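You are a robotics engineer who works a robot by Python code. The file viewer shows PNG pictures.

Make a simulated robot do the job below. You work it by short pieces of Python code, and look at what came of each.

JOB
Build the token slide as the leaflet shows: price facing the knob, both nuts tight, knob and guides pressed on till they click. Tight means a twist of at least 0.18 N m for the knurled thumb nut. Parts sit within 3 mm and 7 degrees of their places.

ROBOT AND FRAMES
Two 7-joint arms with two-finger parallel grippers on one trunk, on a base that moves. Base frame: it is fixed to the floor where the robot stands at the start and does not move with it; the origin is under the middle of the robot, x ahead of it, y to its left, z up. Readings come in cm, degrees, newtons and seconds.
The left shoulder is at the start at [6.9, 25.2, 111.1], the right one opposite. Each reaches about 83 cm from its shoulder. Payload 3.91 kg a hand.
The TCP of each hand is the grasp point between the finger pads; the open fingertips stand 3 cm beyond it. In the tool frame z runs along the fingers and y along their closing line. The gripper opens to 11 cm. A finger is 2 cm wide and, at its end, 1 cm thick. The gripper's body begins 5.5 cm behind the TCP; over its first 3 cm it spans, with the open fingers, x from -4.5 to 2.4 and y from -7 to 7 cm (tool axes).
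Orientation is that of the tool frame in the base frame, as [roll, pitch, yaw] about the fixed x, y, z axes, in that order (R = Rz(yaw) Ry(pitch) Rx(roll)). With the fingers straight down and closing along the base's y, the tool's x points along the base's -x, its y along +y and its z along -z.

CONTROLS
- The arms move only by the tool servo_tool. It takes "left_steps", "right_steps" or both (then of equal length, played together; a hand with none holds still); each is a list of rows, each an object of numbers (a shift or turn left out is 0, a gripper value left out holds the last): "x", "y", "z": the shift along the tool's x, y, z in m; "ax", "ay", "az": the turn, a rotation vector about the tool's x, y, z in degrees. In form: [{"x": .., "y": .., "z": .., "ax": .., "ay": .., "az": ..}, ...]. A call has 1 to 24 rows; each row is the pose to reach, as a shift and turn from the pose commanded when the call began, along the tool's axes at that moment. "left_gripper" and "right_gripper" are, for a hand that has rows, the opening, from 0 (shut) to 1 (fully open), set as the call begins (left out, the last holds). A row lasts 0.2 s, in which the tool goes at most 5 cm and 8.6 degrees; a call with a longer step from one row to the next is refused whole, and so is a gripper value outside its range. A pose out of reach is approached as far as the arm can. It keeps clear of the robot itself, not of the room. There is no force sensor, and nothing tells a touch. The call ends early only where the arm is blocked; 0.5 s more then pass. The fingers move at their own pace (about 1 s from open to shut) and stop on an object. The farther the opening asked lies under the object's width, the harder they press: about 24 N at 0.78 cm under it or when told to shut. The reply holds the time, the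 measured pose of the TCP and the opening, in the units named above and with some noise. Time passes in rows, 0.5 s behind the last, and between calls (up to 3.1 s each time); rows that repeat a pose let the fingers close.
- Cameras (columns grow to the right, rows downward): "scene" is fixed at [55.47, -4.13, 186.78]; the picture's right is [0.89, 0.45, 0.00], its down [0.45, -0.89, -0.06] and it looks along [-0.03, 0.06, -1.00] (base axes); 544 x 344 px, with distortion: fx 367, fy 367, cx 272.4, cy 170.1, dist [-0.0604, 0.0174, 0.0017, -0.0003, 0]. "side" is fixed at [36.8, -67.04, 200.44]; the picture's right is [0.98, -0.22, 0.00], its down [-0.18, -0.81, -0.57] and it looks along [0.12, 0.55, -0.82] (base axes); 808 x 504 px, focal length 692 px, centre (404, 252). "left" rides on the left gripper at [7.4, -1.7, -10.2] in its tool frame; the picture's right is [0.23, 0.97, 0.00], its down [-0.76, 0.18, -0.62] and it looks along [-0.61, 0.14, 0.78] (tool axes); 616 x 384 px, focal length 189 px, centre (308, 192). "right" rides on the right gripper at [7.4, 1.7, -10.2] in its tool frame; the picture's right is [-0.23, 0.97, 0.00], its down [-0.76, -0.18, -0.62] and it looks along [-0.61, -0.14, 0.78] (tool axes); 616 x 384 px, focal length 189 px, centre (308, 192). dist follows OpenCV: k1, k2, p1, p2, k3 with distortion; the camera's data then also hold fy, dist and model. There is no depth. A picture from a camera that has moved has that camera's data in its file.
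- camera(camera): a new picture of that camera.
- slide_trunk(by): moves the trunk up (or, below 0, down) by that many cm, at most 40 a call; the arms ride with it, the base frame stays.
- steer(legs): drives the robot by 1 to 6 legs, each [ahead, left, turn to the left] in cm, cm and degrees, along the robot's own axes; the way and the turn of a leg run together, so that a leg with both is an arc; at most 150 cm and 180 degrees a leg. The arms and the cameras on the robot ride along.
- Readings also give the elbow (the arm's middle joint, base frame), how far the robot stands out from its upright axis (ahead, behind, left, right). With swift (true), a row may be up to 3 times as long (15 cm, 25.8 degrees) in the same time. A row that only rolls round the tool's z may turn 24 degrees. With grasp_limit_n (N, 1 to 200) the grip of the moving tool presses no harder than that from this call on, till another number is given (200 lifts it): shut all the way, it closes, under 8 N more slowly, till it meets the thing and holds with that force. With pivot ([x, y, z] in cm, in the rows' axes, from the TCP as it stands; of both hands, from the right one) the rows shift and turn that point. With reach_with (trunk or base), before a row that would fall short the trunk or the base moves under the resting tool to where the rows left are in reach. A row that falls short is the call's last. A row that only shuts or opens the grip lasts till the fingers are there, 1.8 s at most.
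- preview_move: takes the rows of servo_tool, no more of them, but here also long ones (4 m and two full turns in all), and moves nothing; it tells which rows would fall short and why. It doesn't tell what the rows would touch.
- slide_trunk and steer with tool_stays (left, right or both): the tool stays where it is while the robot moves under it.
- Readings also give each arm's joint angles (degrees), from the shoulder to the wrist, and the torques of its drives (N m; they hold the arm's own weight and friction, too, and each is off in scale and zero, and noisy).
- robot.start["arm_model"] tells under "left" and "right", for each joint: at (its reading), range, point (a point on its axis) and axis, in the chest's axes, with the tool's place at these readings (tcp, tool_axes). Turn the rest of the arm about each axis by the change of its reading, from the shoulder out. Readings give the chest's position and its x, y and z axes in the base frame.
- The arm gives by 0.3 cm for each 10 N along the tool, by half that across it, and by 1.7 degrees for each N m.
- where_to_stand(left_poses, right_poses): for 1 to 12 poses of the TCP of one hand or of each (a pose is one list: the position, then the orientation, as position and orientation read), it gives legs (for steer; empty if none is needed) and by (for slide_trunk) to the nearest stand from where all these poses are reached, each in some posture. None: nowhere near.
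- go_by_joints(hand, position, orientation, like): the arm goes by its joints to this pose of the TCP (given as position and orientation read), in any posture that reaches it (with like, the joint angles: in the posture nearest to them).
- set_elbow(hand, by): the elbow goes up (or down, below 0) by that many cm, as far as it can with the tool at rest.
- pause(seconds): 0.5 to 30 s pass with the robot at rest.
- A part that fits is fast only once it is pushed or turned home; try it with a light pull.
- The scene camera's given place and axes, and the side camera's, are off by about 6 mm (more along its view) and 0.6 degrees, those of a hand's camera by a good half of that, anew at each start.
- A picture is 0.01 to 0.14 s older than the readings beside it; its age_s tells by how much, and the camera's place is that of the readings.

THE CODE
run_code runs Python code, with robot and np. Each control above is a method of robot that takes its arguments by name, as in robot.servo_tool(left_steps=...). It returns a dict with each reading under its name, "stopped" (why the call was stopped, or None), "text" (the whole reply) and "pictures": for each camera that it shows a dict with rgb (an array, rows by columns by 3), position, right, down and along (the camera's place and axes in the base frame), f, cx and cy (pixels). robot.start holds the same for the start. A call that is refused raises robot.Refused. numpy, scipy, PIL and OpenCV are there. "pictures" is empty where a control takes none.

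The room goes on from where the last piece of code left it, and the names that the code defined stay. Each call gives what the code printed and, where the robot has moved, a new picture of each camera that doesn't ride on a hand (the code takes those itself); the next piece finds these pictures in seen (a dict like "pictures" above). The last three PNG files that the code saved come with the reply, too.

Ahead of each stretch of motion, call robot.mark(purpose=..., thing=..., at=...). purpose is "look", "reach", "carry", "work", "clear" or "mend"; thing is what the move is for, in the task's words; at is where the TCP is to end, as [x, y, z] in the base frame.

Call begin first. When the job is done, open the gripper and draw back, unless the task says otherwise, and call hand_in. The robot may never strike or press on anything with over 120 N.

Request:
begin()

```text
The code runs in /workdir/runs/start0.
t: 0.0
left_position: [34.9, 10.81, 112.97]
left_orientation: [-179.9, 0.0, -179.9]
left_gripper_width: 10.98
left_joint angles: [135.3, 30.0, -66.9, 118.5, 118.8, -109.1, 96.5]
left_joint torques: [13.56, 0.41, 6.97, -3.67, 0.2, -0.13, 0.06]
left_elbow: [35.5, 39.51, 120.68]
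right_position: [37.15, -22.07, 109.15]
right_orientation: [180.0, 0.0, 180.0]
right_gripper_width: 10.98
right_joint angles: [5.9, 137.0, 44.9, 125.2, 131.9, -75.3, 57.4]
right_joint torques: [13.61, 4.32, 6.65, -2.63, -0.06, -0.2, -0.01]
right_elbow: [19.18, -46.31, 134.02]
trunk travel left (down, up): [-37.5, 13.9]
robot x, y, heading: [-0.38, -0.13, 0.1]
stands out: [43.1, 30.0, 46.6, 54.1]
chest position: [5.17, 0.03, 112.06]
chest axes: [[0.8749, 0.0, -0.4843], [0.0, 1.0, 0.0], [0.4843, 0.0, 0.8749]]
at 0 s; pictures: scene, side
```

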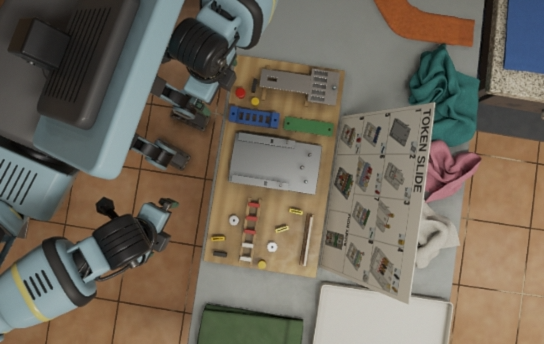

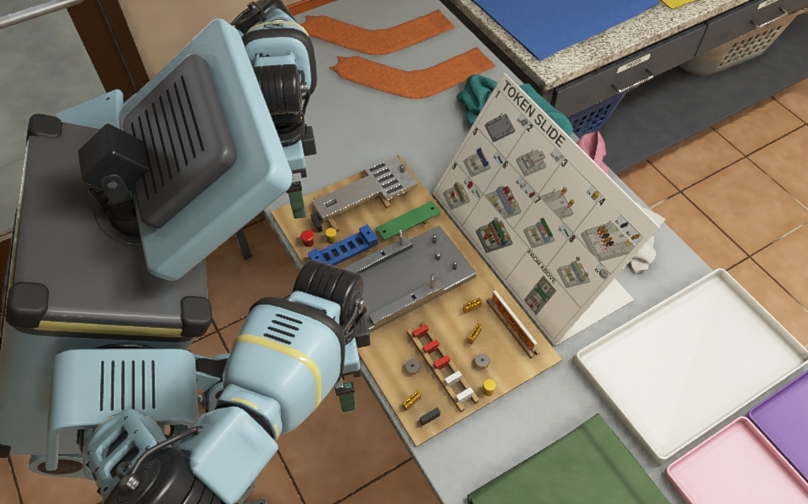

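```python
from PIL import Image
import cv2, os, json
print(robot.start.keys())
print(robot.start['arm_model'])
P=robot.start['pictures']
for k,v in P.items(): print(k,{a:b for a,b in v.items() if a!='rgb'})
def save(rgb,name,box=None,s=1):
    im=Image.fromarray(np.asarray(rgb).astype(np.uint8))
    if box: im=im.crop(box)
    if s!=1: im=im.resize((int(im.width*s),int(im.height*s)),Image.LANCZOS)
    im.save(name)
l=robot.camera(camera='left'); r=robot.camera(camera='right')
L0=l['pictures']['left']; R0=r['pictures']['right']
print({a:b for a,b in L0.items() if a!='rgb'})
save(L0['rgb'],'l.png',s=2); save(R0['rgb'],'r.png',s=2)
save(P['side']['rgb'],'side_leaf.png',(420,60,680,350),5)
```

```text
dict_keys(['stopped', 'text', 't', 'left_position', 'left_orientation', 'left_gripper_width', 'left_joint angles', 'left_joint torques', 'left_elbow', 'right_position', 'right_orientation', 'right_gripper_width', 'right_joint angles', 'right_joint torques', 'right_elbow', 'trunk travel left (down, up)', 'robot x, y, heading', 'stands out', 'chest position', 'chest axes', 'pictures', 'arm_model'])
{'left': {'at': [135.29, 30.02, -66.93, 118.55, 118.79, -109.1, 96.51], 'range': [[-66.0, 170.0], [-23.0, 147.0], [-147.0, 147.0], [2.0, 144.0], [-164.0, 164.0], [-115.0, 115.0], [-172.0, 172.0]], 'point': [[2.0, 18.2, 0.0], [2.0, 25.2, 0.0], [8.08, 30.19, 6.14], [22.41, 39.46, 22.29], [21.61, 30.41, 27.09], [16.36, 10.79, 32.0], [19.02, 10.79, 27.19]], 'axis': [[0.0, -1.0, 0.0], [-0.7106, 0.0, 0.7035], [-0.6092, -0.5002, -0.6153], [0.7917, -0.3393, -0.508], [0.2514, 0.9388, -0.2354], [-0.8692, 0.112, -0.4816], [-0.4846, 0.0006, 0.8748]], 'slides': [False, False, False, False, False, False, False], 'tcp': [25.57, 10.78, 15.38], 'tool_axes': [[-0.8748, -0.0014, -0.4846], [-0.0009, 1.0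, -0.0012], [0.4846, -0.0006, -0.8748]]}, 'right': {'at': [5.92, 137.03, 44.88, 125.21, 131.87, -75.31, 57.36], 'range': [[-66.0, 170.0], [-23.0, 147.0], [-147.0, 147.0], [2.0, 144.0], [-164.0, 164.0], [-115.0, 115.0], [-172.0, 172.0]], 'point': [[2.0, -18.2, 0.0], [2.0, -25.2, 0.0], [1.25, -32.01, 7.27], [1.45, -46.34, 25.88], [8.09, -39.1, 28.92], [20.18, -22.08, 29.57], [22.85, -22.08, 24.75]], 'axis': [[0.0, -1.0, 0.0], [-0.9947, 0.0, -0.1032], [-0.0755, -0.6816, 0.7278], [-0.7517, 0.5185, 0.4076], [0.5788, 0.8148, 0.031], [0.7371, -0.5391, 0.4075], [0.4842, 0.0006, -0.875]], 'slides': [False, False, False, False, False, False, False], 'tcp': [29.38, -22.07, 12.94], 'tool_axes': [[-0.875, -0.0002, -0.4842], [-0.0005, 1.0, 0.0004], [0.4842, 0.0006, -0.875]]}}
scene {'position': array([ 55.47,  -4.13, 186.78]), 'right': array([0.8924, 0.4512, 0.    ]), 'down': array([ 0.4503, -0.8907, -0.0617]), 'along': array([-0.0278,  0.055 , -0.9981]), 'f': 367.0, 'cx': 272.4, 'cy': 170.1, 'fy': 367.0, 'dist': array([-0.0604,  0.0174,  0.0017, -0.0003,  0.    ]), 'model': 'radial', 'age_s': 0.051}
right {'position': array([ 29.71, -20.34, 119.23]), 'right': array([0.227 , 0.9739, 0.0014]), 'down': array([ 0.7616, -0.1785,  0.6229]), 'along': array([ 0.6069, -0.1403, -0.7822]), 'f': 188.7, 'cx': 308.0, 'cy': 192.0, 'age_s': 0.032}
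left {'position': array([ 27.46,   9.06, 123.35]), 'right': array([-0.2301,  0.9731, -0.0017]), 'down': array([0.7606, 0.1808, 0.6236]), 'along': array([ 0.6071,  0.1423, -0.7818]), 'f': 188.7, 'cx': 308.0, 'cy': 192.0, 'age_s': 0.05}
side {'position': array([ 36.8 , -67.04, 200.44]), 'right': array([ 0.9764, -0.2158,  0.    ]), 'down': array([-0.1779, -0.8051, -0.5658]), 'along': array([ 0.1221,  0.5525, -0.8246]), 'f': 692.4, 'cx': 404.0, 'cy': 252.0, 'age_s': 0.027}
{'position': array([ 27.46,   9.06, 123.35]), 'right': array([-0.2301,  0.9731, -0.0017]), 'down': array([0.7606, 0.1808, 0.6236]), 'along': array([ 0.6071,  0.1423, -0.7818]), 'f': 188.7, 'cx': 308.0, 'cy': 192.0, 'age_s': 0.05}
at 0 s; pictures: l.png, r.png, side_leaf.png
```

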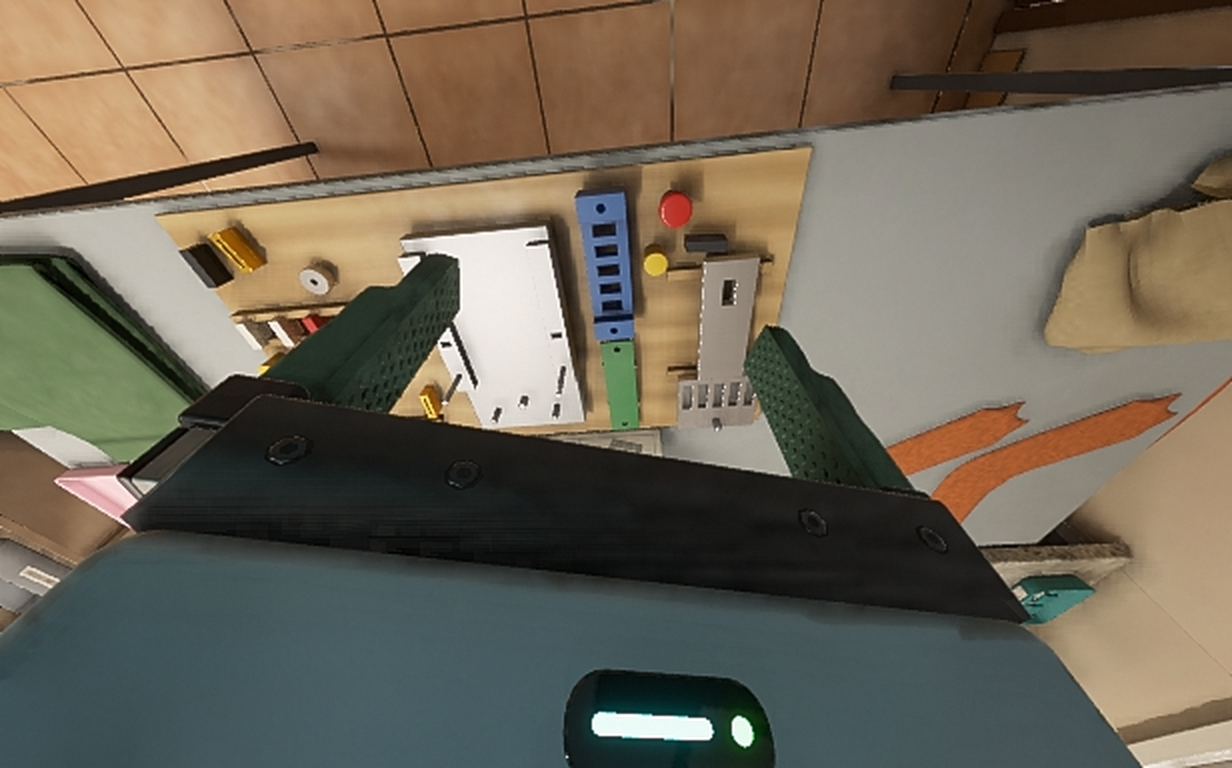

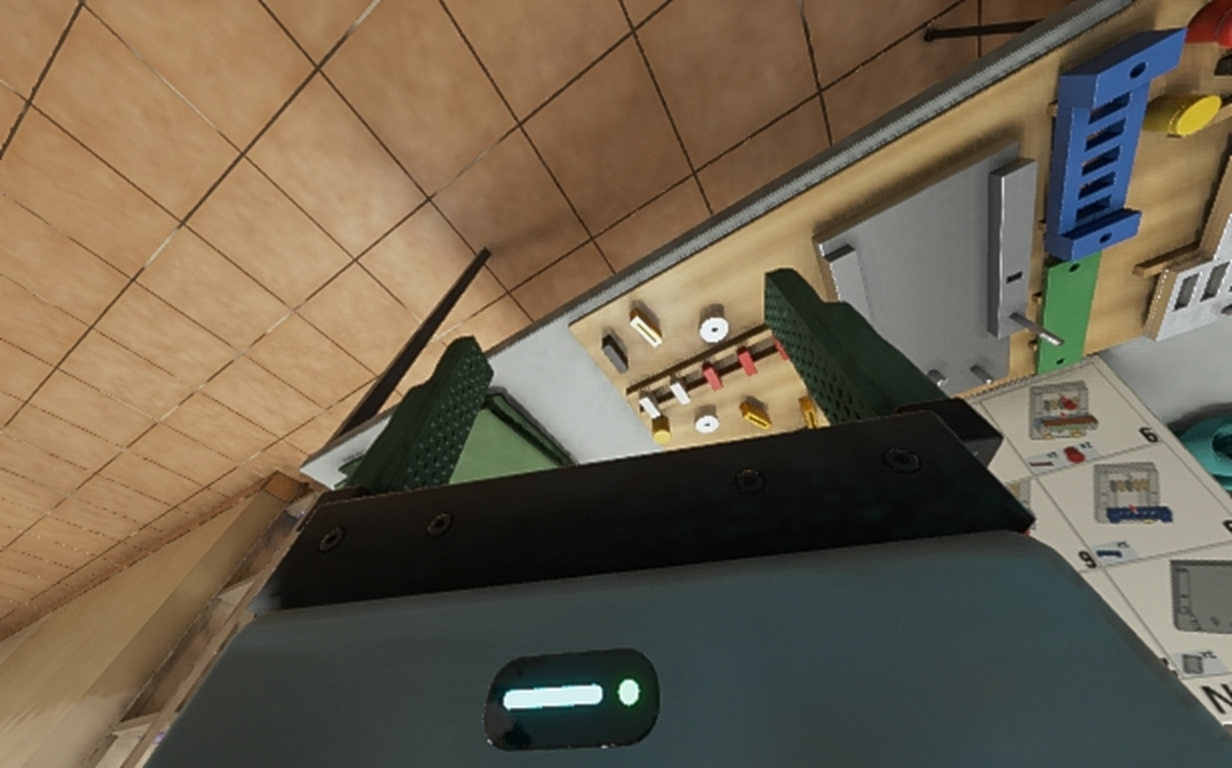

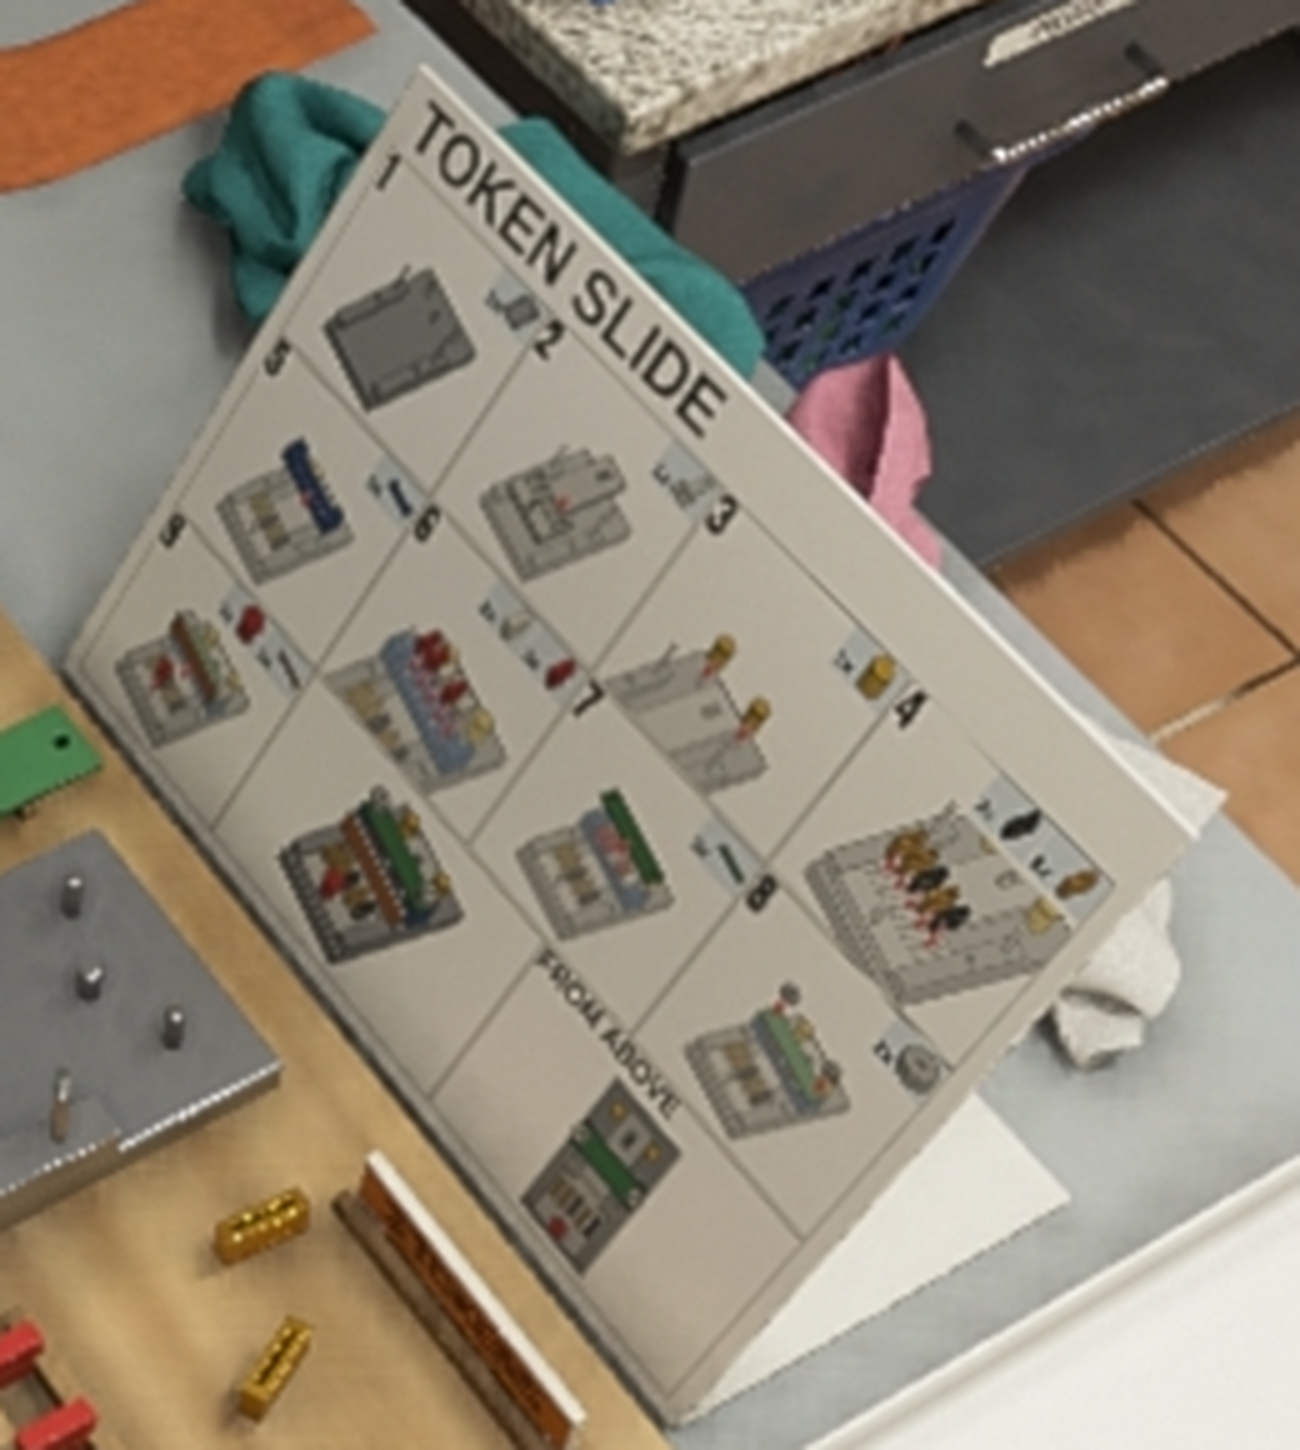

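```python
def grab(cam,n=6):
    ps=[robot.camera(camera=cam)['pictures'][cam] for _ in range(n)]
    p=dict(ps[-1]); p['rgb']=np.mean([q['rgb'].astype(float) for q in ps],0).round().astype(np.uint8)
    for k in ['position','right','down','along']:
        p[k]=np.mean([q[k] for q in ps],0)
    return p
S0=grab('side',10); T0=grab('scene',10)
save(S0['rgb'],'a.png',(260,140,580,450),4.5)
save(T0['rgb'],'b.png',(195,45,355,290),6)
save(T0['rgb'],'c.png',(315,90,445,310),6)
```

```text
at 0 s; pictures: a.png, b.png, c.png
```

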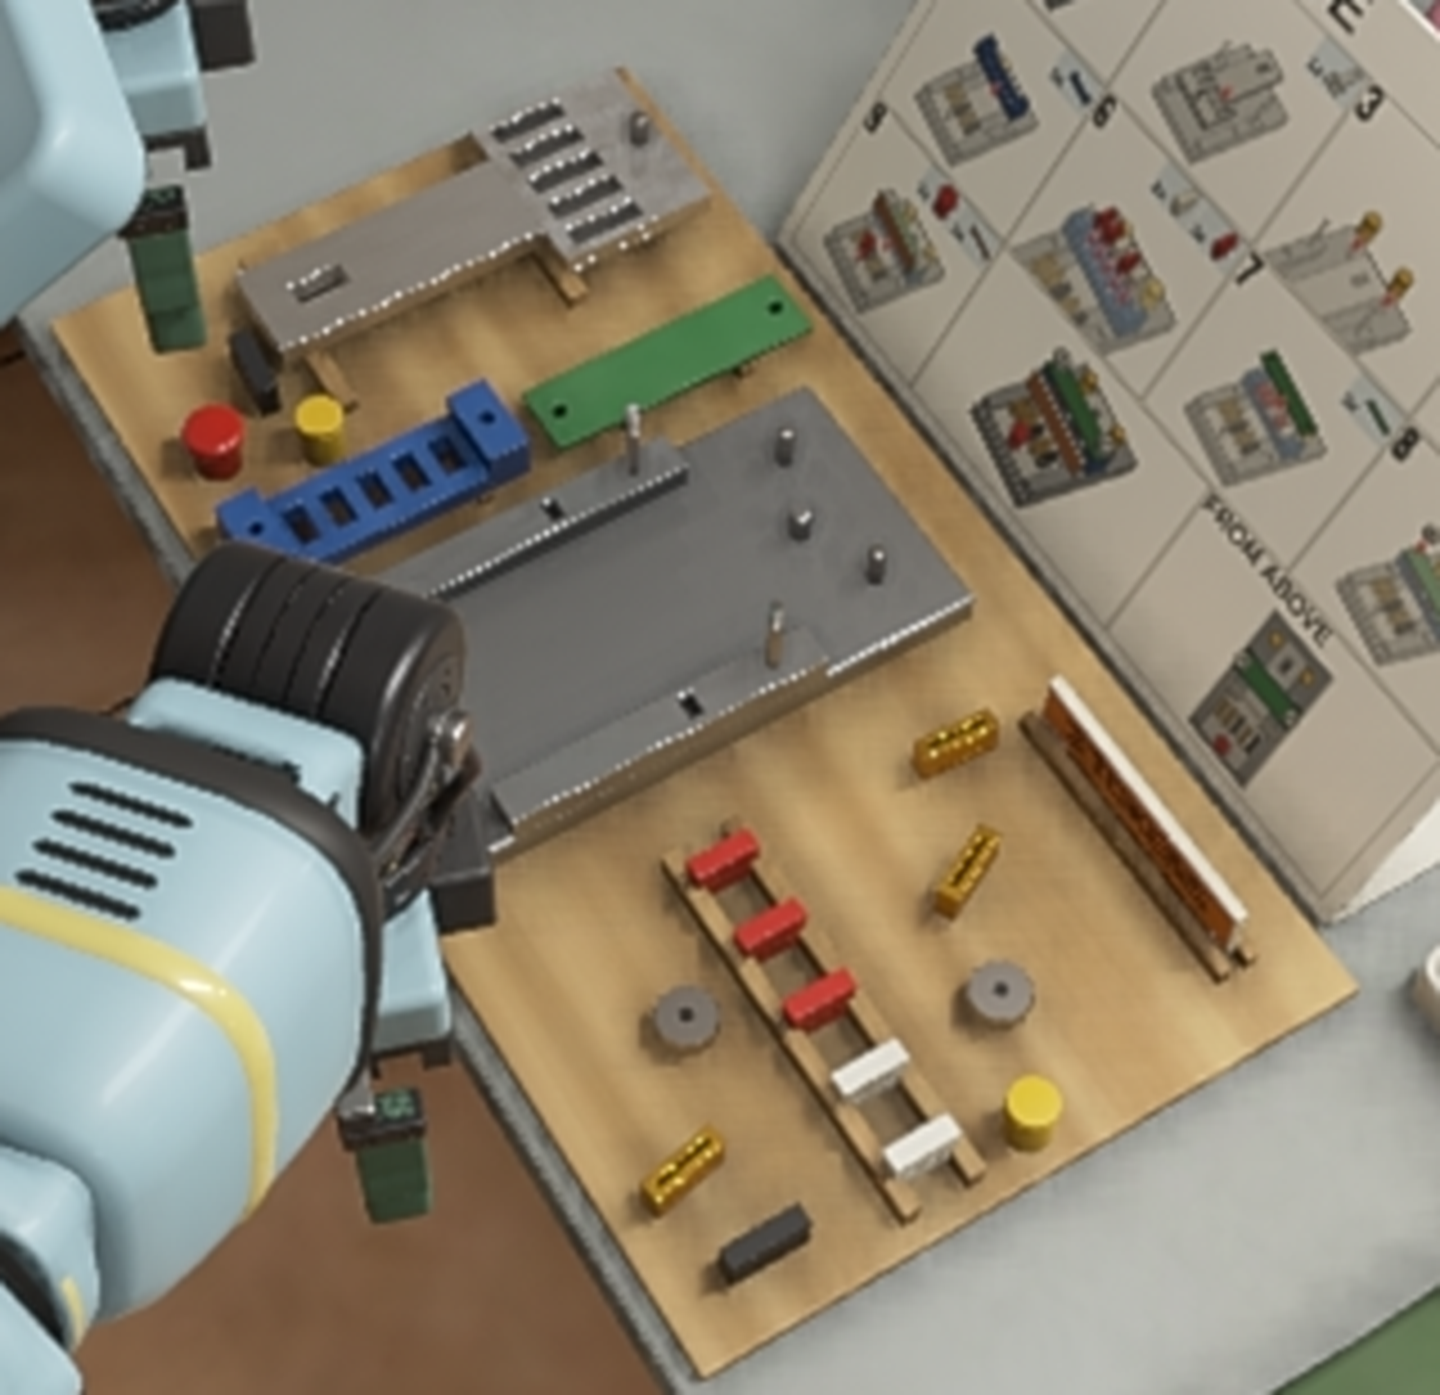

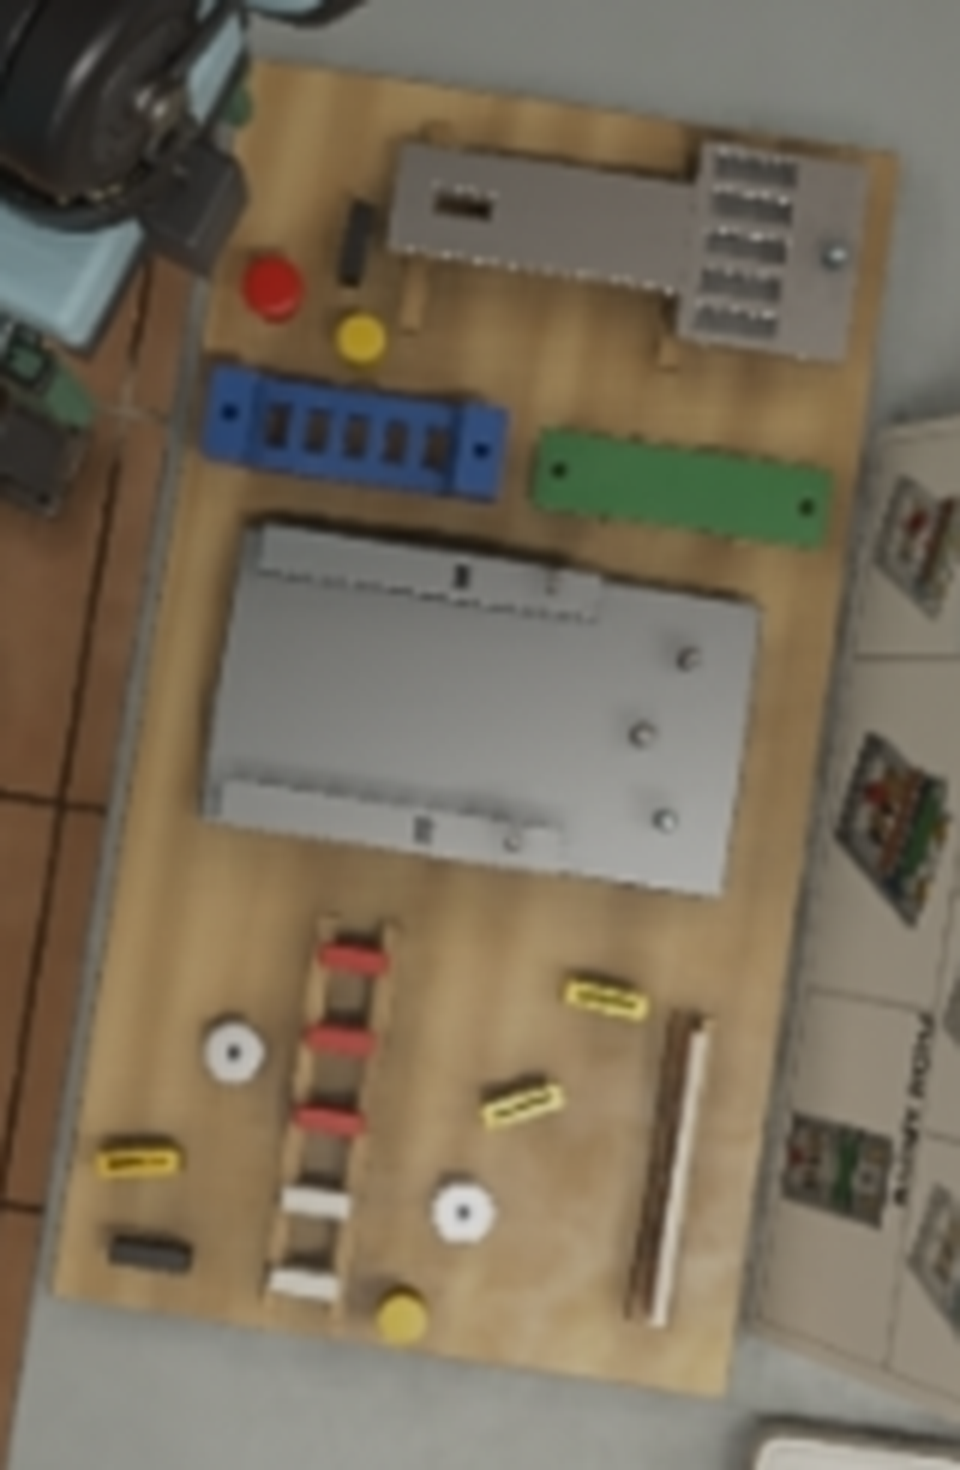

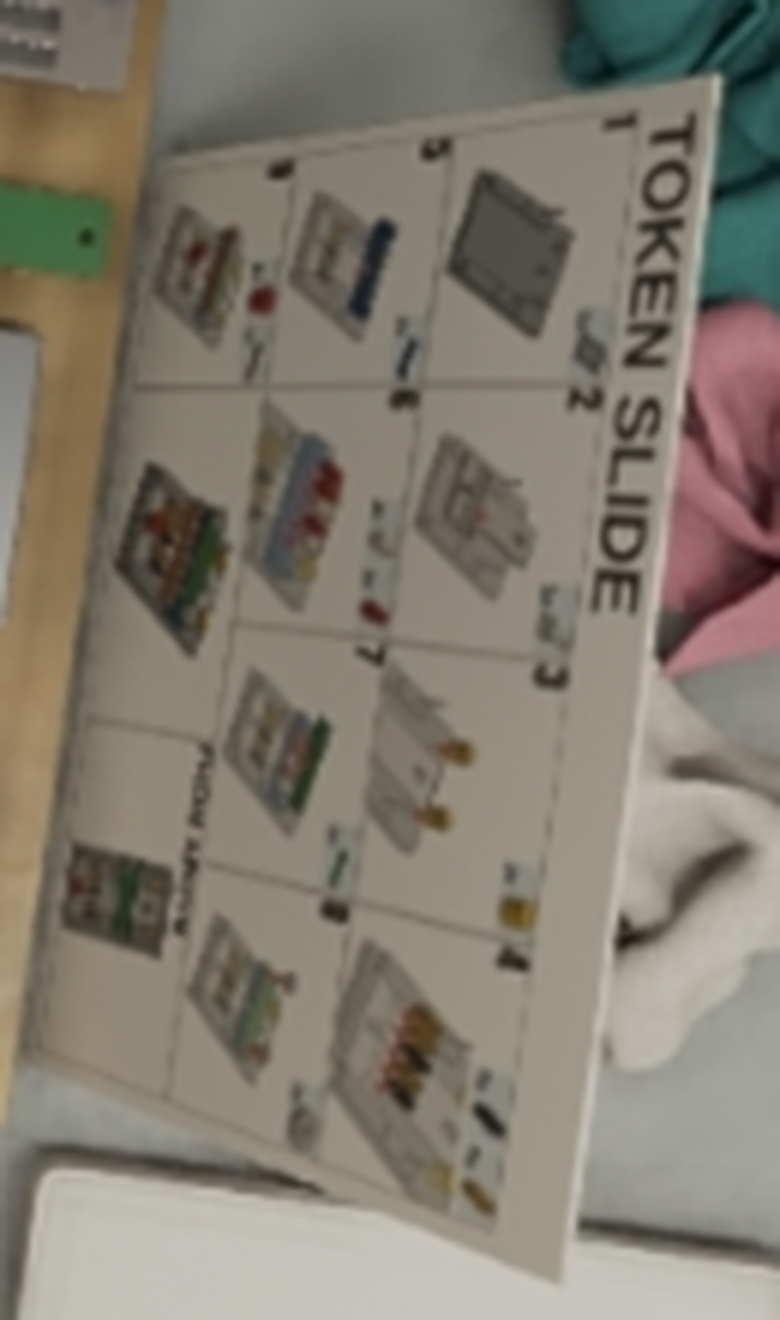

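```python
from scipy.spatial.transform import Rotation as Rot
from scipy.optimize import least_squares
np.set_printoptions(precision=2,suppress=True,linewidth=150)
def camR(p): 
    M=np.array([p['right'],p['down'],p['along']],float); U,_,V=np.linalg.svd(M); return U@V
def proj(p,X):
    X=np.asarray(X,float); c=(X-p['position'])@camR(p).T
    x=c[...,0]/c[...,2]; y=c[...,1]/c[...,2]
    if 'dist' in p:
        k1,k2,p1,p2,k3=p['dist']; r2=x*x+y*y; k=1+k1*r2+k2*r2**2+k3*r2**3
        x,y=x*k+2*p1*x*y+p2*(r2+2*x*x), y*k+p1*(r2+2*y*y)+2*p2*x*y
    return np.stack([p['cx']+p['f']*x,p['cy']+p.get('fy',p['f'])*y],-1)
def ray(p,uv):
    uv=np.asarray(uv,float)
    x=(uv[0]-p['cx'])/p['f']; y=(uv[1]-p['cy'])/p.get('fy',p['f'])
    if 'dist' in p:
        x,y=cv2.undistortPoints(np.array([[[x,y]]]),np.eye(3),np.array(p['dist'],float))[0,0]
    d=camR(p).T@np.array([x,y,1]); return d/np.linalg.norm(d)
def onz(p,uv,z):
    d=ray(p,uv); return p['position']+d*(z-p['position'][2])/d[2]
def tri(*obs):
    A=np.zeros((3,3)); b=np.zeros(3)
    for p,uv in obs:
        d=ray(p,uv); M=np.eye(3)-np.outer(d,d); A+=M; b+=M@p['position']
    X=np.linalg.solve(A,b); return X,[np.round(proj(p,X)-uv,1) for p,uv in obs]
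sa=lambda x,y:(260+x/4.5,140+y/4.5)
tb=lambda x,y:(195+x/6,45+y/6)
tc=lambda x,y:(315+x/6,90+y/6)
sl=lambda x,y:(420+x/5,60+y/5)
pts={'board nr':(sa(703,1375),tb(52,1295)),'board fr':(sa(1358,988),tb(725,1393)),'board fl':(sa(622,68),tb(899,155)),
'base fr':(sa(972,597),tb(720,893)),'base fl':(sa(808,388),tb(762,603)),
'green h1':(sa(559,410),tb(558,469)),'green h2':(sa(775,307),tb(806,508)),
'blue h1':(sa(255,527),tb(230,411)),'blue h2':(sa(487,417),tb(481,451)),
'nut1':(sa(686,1014),tb(234,1052)),'nut2':(sa(1001,989),tb(463,1212)),
'knob':(sa(213,430),tb(272,288)),'g1':(sa(319,415),tb(361,339)),'g2':(sa(1032,1099),tb(402,1317)),
'slot':(sa(317,282),tb(464,203)),
'leaf TL':(sl(421,66),tc(720,75)),'leaf TR':(sl(1195,835),tc(567,1283)),'leaf BL':(sl(66,668),tc(160,160)),'leaf BR':(sl(672,1422),tc(22,1065))}
W={}
for k,(a,b) in pts.items():
    X,e=tri((S0,a),(T0,b)); W[k]=X; print(k,X,e)
def rect(p,quad,w,h):
    src=np.float32(quad)-0.5; dst=np.float32([[0,0],[w,0],[w,h],[0,h]])
    return cv2.warpPerspective(p['rgb'],cv2.getPerspectiveTransform(src,dst),(w,h),flags=cv2.INTER_LANCZOS4)
save(rect(S0,[sl(421,66),sl(1195,835),sl(672,1422),sl(66,668)],1500,1100),'a.png')
```

```text
board nr [ 47.18 -29.21  85.63] [array([-0.5, -0. ]), array([0.2, 0.2])]
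board fr [ 76.59 -19.36  85.46] [array([-0.8,  0.1]), array([0.4, 0.4])]
board fl [58.25 35.96 85.32] [array([0., 0.]), array([-0., -0.])]
base fr [65.95  0.77 87.72] [array([-0.5,  0. ]), array([0.3, 0.3])]
base fl [61.87 13.44 87.31] [array([-0.6, -0. ]), array([0.3, 0.3])]
green h1 [50.73 14.82 87.07] [array([-0.2, -0. ]), array([0.1, 0.1])]
green h2 [61.64 18.34 87.19] [array([-0.1, -0. ]), array([0.1, 0.1])]
blue h1 [36.44 10.17 88.95] [array([-0.2, -0.1]), array([0.1, 0.1])]
blue h2 [47.34 13.61 89.16] [array([-0., -0.]), array([0., 0.])]
nut1 [ 49.66 -15.45  87.31] [array([-0.5, -0. ]), array([0.2, 0.2])]
nut2 [ 62.08 -17.15  87.43] [array([-0.6, -0. ]), array([0.3, 0.3])]
knob [35.39 16.2  88.26] [array([-0.2, -0. ]), array([0.1, 0.1])]
g1 [40.11 15.88 88.41] [array([-0.1, -0. ]), array([0.1, 0.1])]
g2 [ 61.7  -22.34  88.49] [array([-0.7, -0. ]), array([0.4, 0.3])]
slot [41.29 23.84 87.78] [array([0.1, 0. ]), array([-0.1, -0.1])]
leaf TL [ 77.3   28.13 111.89] [array([ 0.6, -0.1]), array([-0.4, -0.3])]
leaf TR [ 90.55 -11.69 111.79] [array([-0.3,  0.1]), array([0.2, 0.2])]
leaf BL [63.24 23.7  85.14] [array([-0.1, -0. ]), array([0.1, 0.1])]
leaf BR [ 75.95 -16.56  86.39] [array([-1. ,  0.1]), array([0.5, 0.5])]
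at 0 s; pictures: a.png
```

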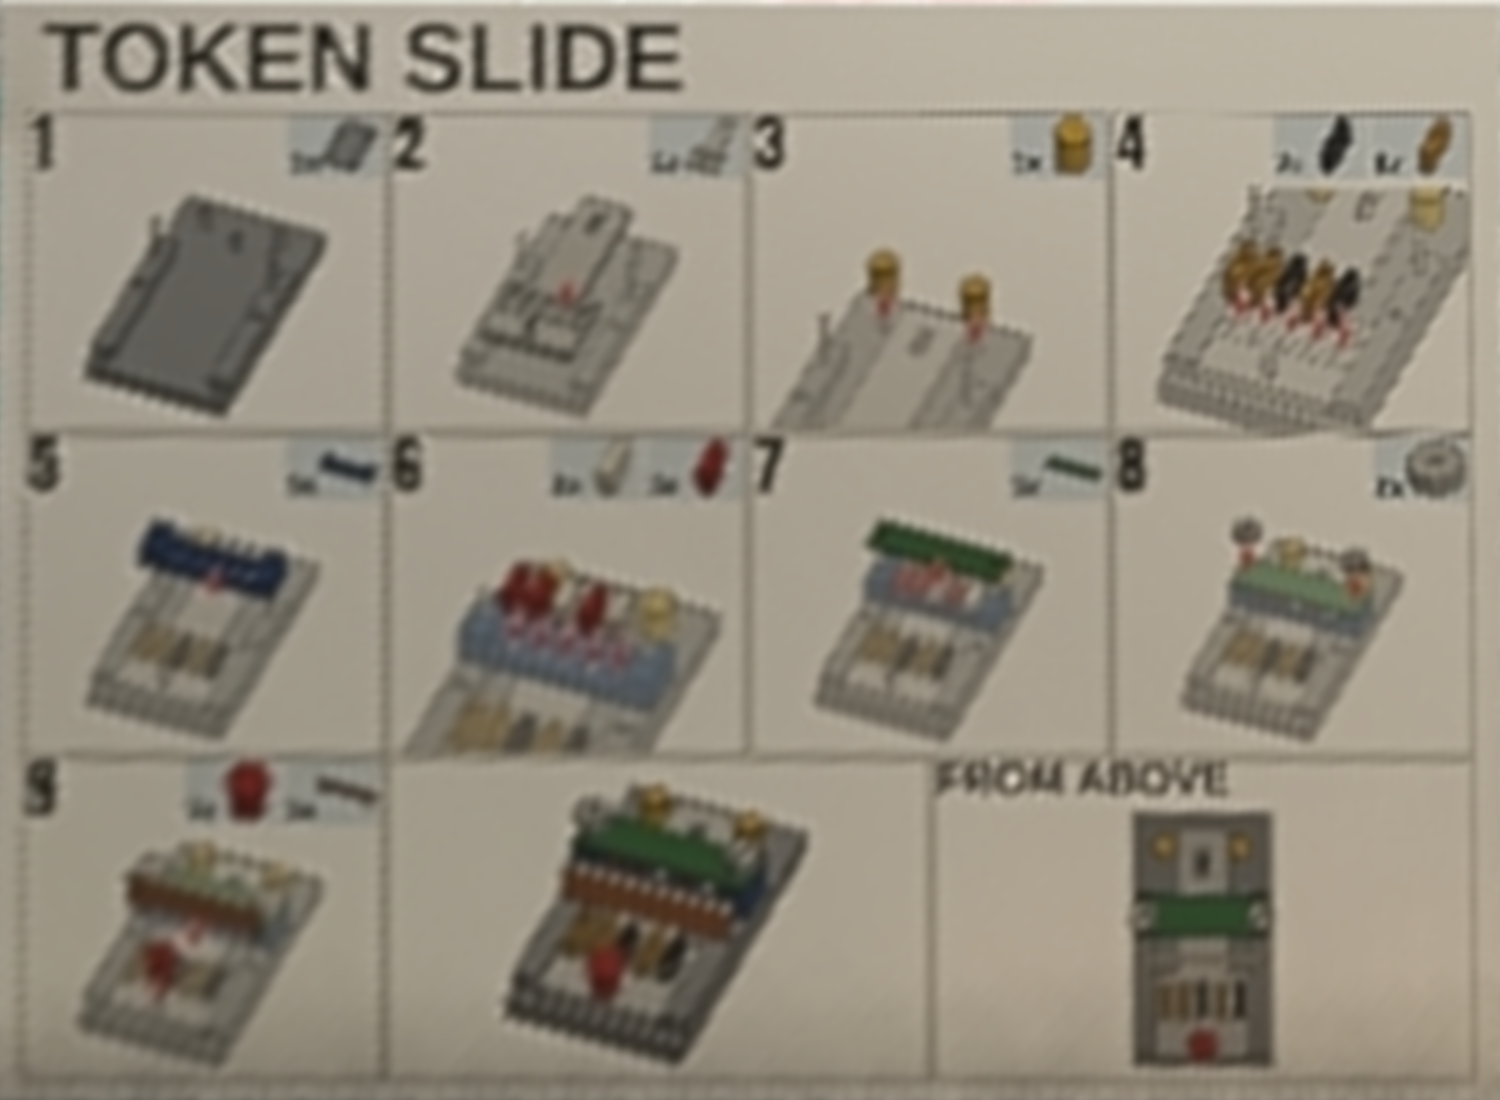

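```python
TH=np.radians(18.4); O=np.array([55.0,3.9,0.])
def Rz(a): return np.array([[np.cos(a),-np.sin(a),0],[np.sin(a),np.cos(a),0],[0,0,1]])
B=Rz(TH)
def b2w(q): return np.asarray(q,float)@B.T+O
def w2b(X): return (np.asarray(X,float)-O)@B
def ortho(p,z,u0,u1,v0,v1,s,grid=1,name=None):
    # picture: up = +u, left = +v
    h=int((u1-u0)*s); w=int((v1-v0)*s)
    uu=u1-(np.arange(h)+.5)/s; vv=v1-(np.arange(w)+.5)/s
    U,V=np.meshgrid(uu,vv,indexing='ij'); X=b2w(np.stack([U,V,np.full_like(U,z)],-1))
    m=(proj(p,X)-0.5).astype(np.float32)
    im=cv2.remap(p['rgb'],m[...,0],m[...,1],cv2.INTER_CUBIC)
    if grid:
        for u in np.arange(np.ceil(u0/grid)*grid,u1,grid):
            y=int(round((u1-u)*s)); cv2.line(im,(0,y),(8,y),(0,255,255),1); cv2.putText(im,'%g'%round(u,2),(10,y+4),0,0.4,(0,255,255),1)
            for v in np.arange(np.ceil(v0/grid)*grid,v1,grid):
                cv2.circle(im,(int(round((v1-v)*s)),y),1,(0,255,255),-1)
        for v in np.arange(np.ceil(v0/grid)*grid,v1,grid):
            x=int(round((v1-v)*s)); cv2.line(im,(x,0),(x,8),(0,255,255),1); cv2.putText(im,'%g'%round(v,2),(x-8,20),0,0.4,(0,255,255),1)
    if name: save(im,name)
    return im
for k in W: print(k,w2b(W[k]))
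ortho(S0,87.4,-20,18,-32,32,25,2,'a.png');ortho(T0,87.4,-20,18,-32,32,25,2,'b.png')
rs=[robot.camera(camera='left') for _ in range(12)]
print(np.std([r['left_position'] for r in rs],0),np.std([r['left_orientation'] for r in rs],0),np.std([r['pictures']['left']['position'] for r in rs],0))
print([r['left_position'] for r in rs][:5], rs[0].keys(), rs[0]['text'])
L0=grab('left',10);R0=grab('right',10)
save(L0['rgb'],'c.png',(60,60,420,230),4.5)
```

```text
board nr [-17.87 -28.95  85.63]
board fr [ 13.14 -28.88  85.46]
board fl [13.2  29.4  85.32]
base fr [ 9.4  -6.43 87.72]
base fl [ 9.53  6.89 87.31]
green h1 [-0.6  11.71 87.07]
green h2 [10.86 11.6  87.19]
blue h1 [-15.63  11.81  88.95]
blue h2 [-4.2  11.63 89.16]
nut1 [-11.17 -16.67  87.31]
nut2 [  0.07 -22.21  87.43]
knob [-14.73  17.86  88.26]
g1 [-10.34  16.07  88.41]
g2 [ -1.93 -27.01  88.49]
slot [-6.72 23.25 87.78]
leaf TL [ 28.8   15.95 111.89]
leaf TR [ 28.81 -26.02 111.79]
leaf BL [14.07 16.18 85.14]
leaf BR [ 13.42 -26.03  86.39]
Traceback (most recent call last):
  File "code4", line 26, in <module>
    print(np.std([r['left_position'] for r in rs],0),np.std([r['left_orientation'] for r in rs],0),np.std([r['pictures']['left']['position'] for r in rs],0))
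                  ~^^^^^^^^^^^^^^^^^
KeyError: 'left_position'
at 0 s; pictures: a.png, b.png
```

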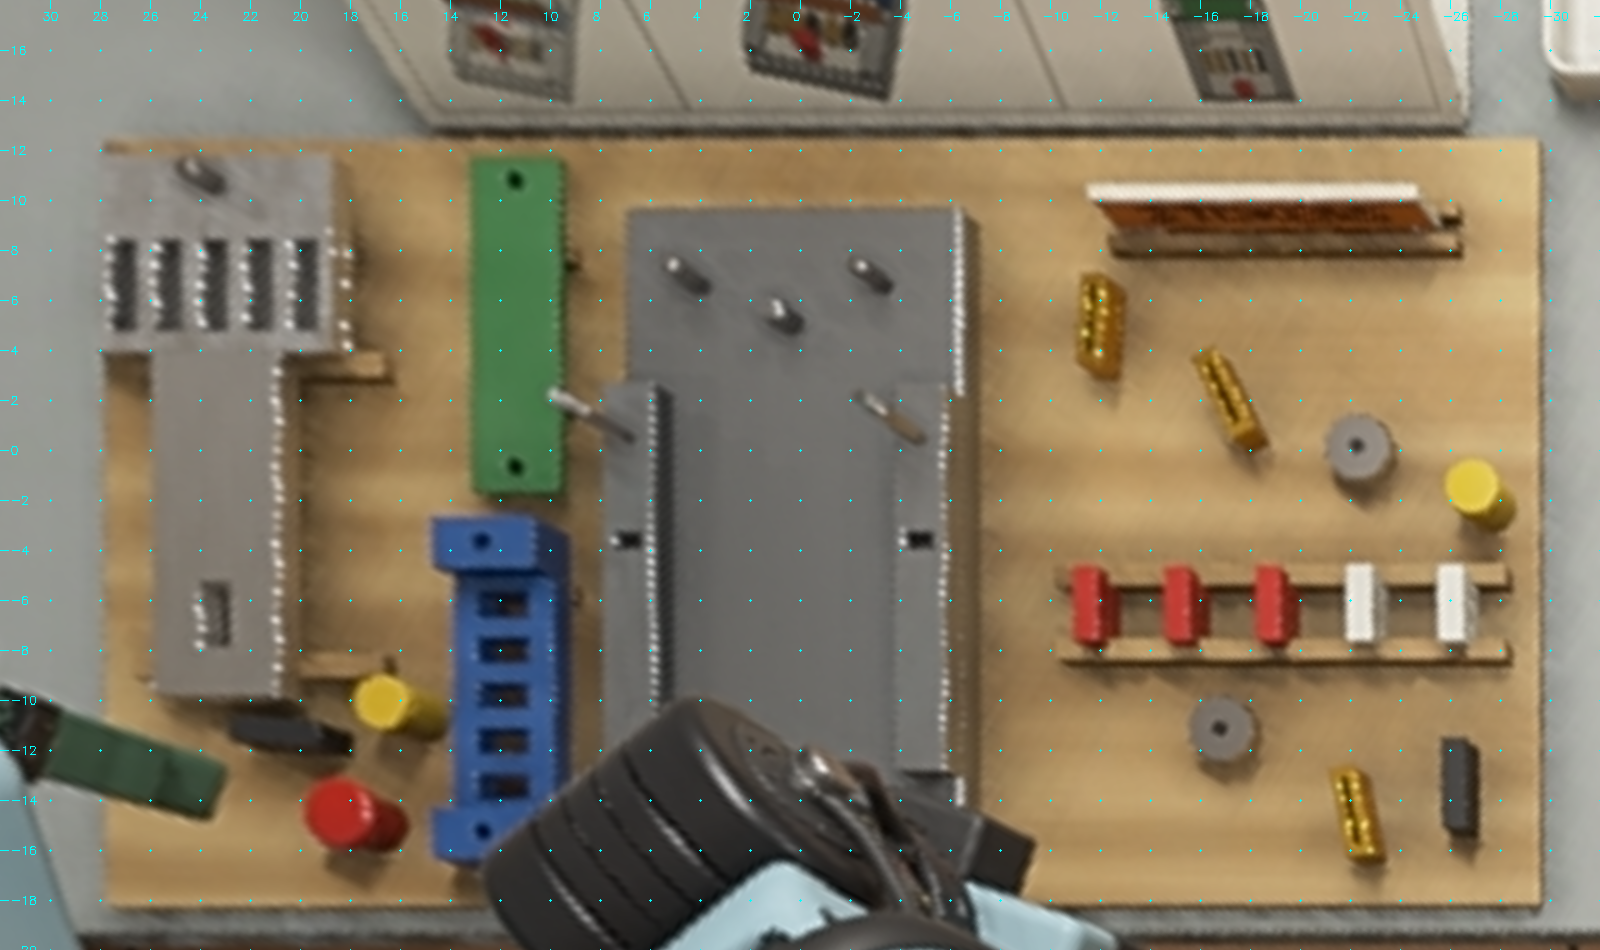

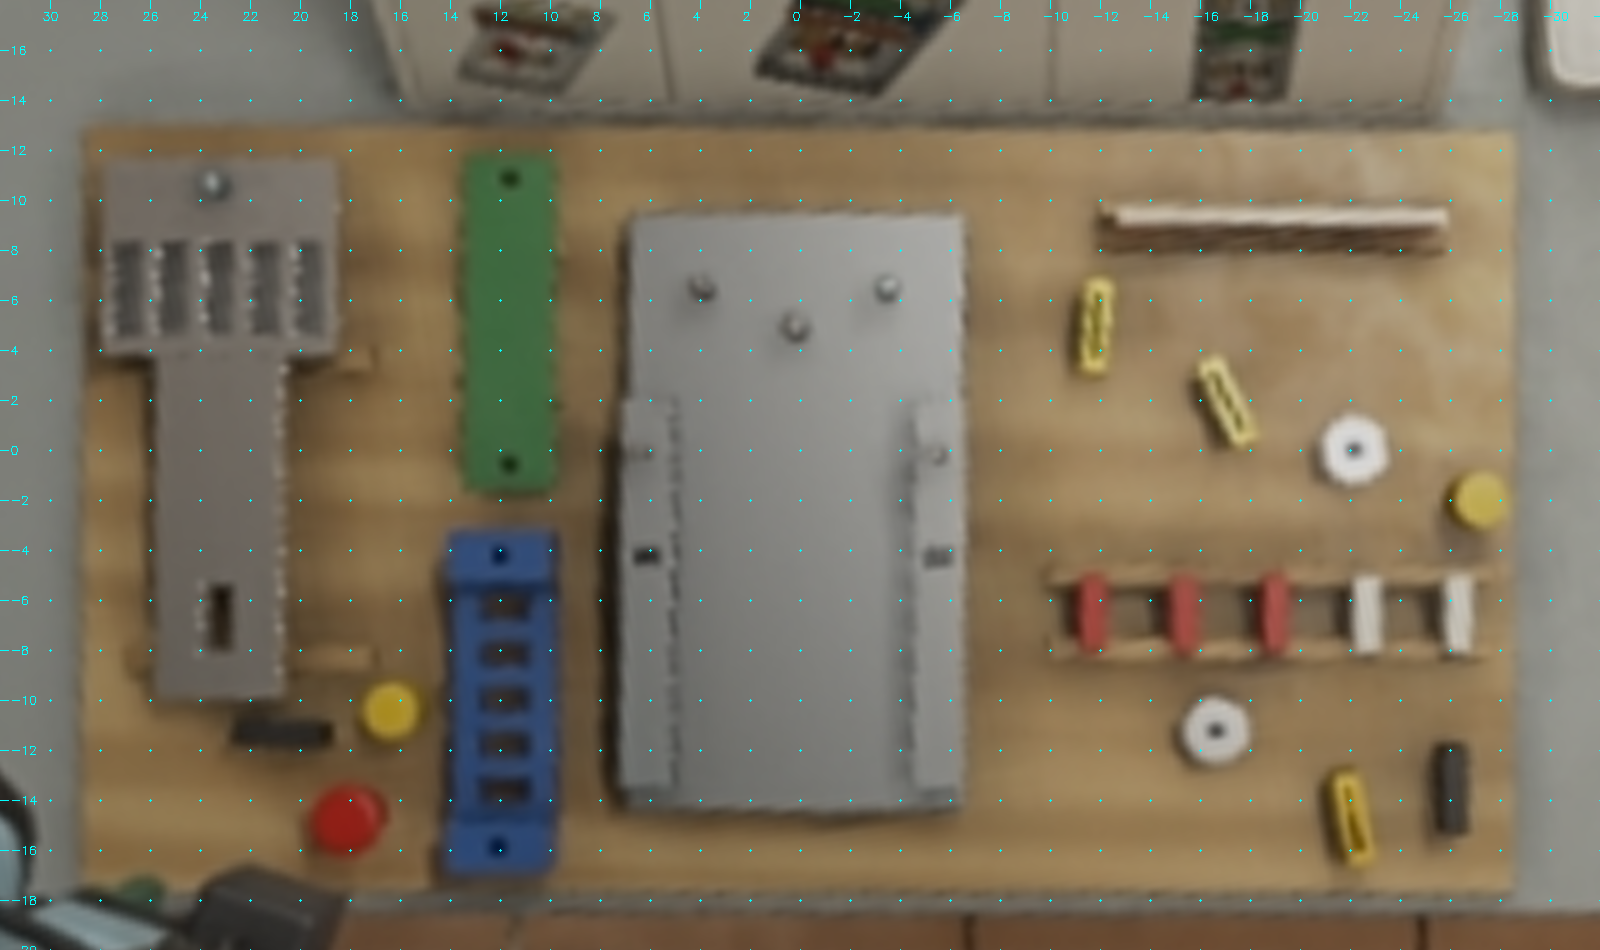

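```python
rs=[robot.camera(camera='left') for _ in range(12)]
print(rs[0].keys(), rs[0]['text'])
print(np.array([np.r_[r['pictures']['left']['position'],r['pictures']['left']['along']*100] for r in rs]))
L0=grab('left',10);R0=grab('right',10)
save(L0['rgb'],'c.png',(60,60,420,230),4.5)
save(R0['rgb'],'a.png',(270,0,616,240),4.5)
print([m for m in dir(robot) if not m.startswith('_')])
import time
```

```text
dict_keys(['stopped', 'text', 'taken', 'pictures']) taken
[[ 27.46   9.06 123.35  60.71  14.23 -78.18]
 [ 27.46   9.06 123.35  60.71  14.23 -78.18]
 [ 27.46   9.06 123.35  60.71  14.23 -78.18]
 [ 27.46   9.06 123.35  60.71  14.23 -78.18]
 [ 27.46   9.06 123.35  60.71  14.23 -78.18]
 [ 27.46   9.06 123.35  60.71  14.23 -78.18]
 [ 27.46   9.06 123.35  60.71  14.23 -78.18]
 [ 27.46   9.06 123.35  60.71  14.23 -78.18]
 [ 27.46   9.06 123.35  60.71  14.23 -78.18]
 [ 27.46   9.06 123.35  60.71  14.23 -78.18]
 [ 27.46   9.06 123.35  60.71  14.23 -78.18]
 [ 27.46   9.06 123.35  60.71  14.23 -78.18]]
['Refused', 'start']
at 0 s; pictures: c.png, a.png
```

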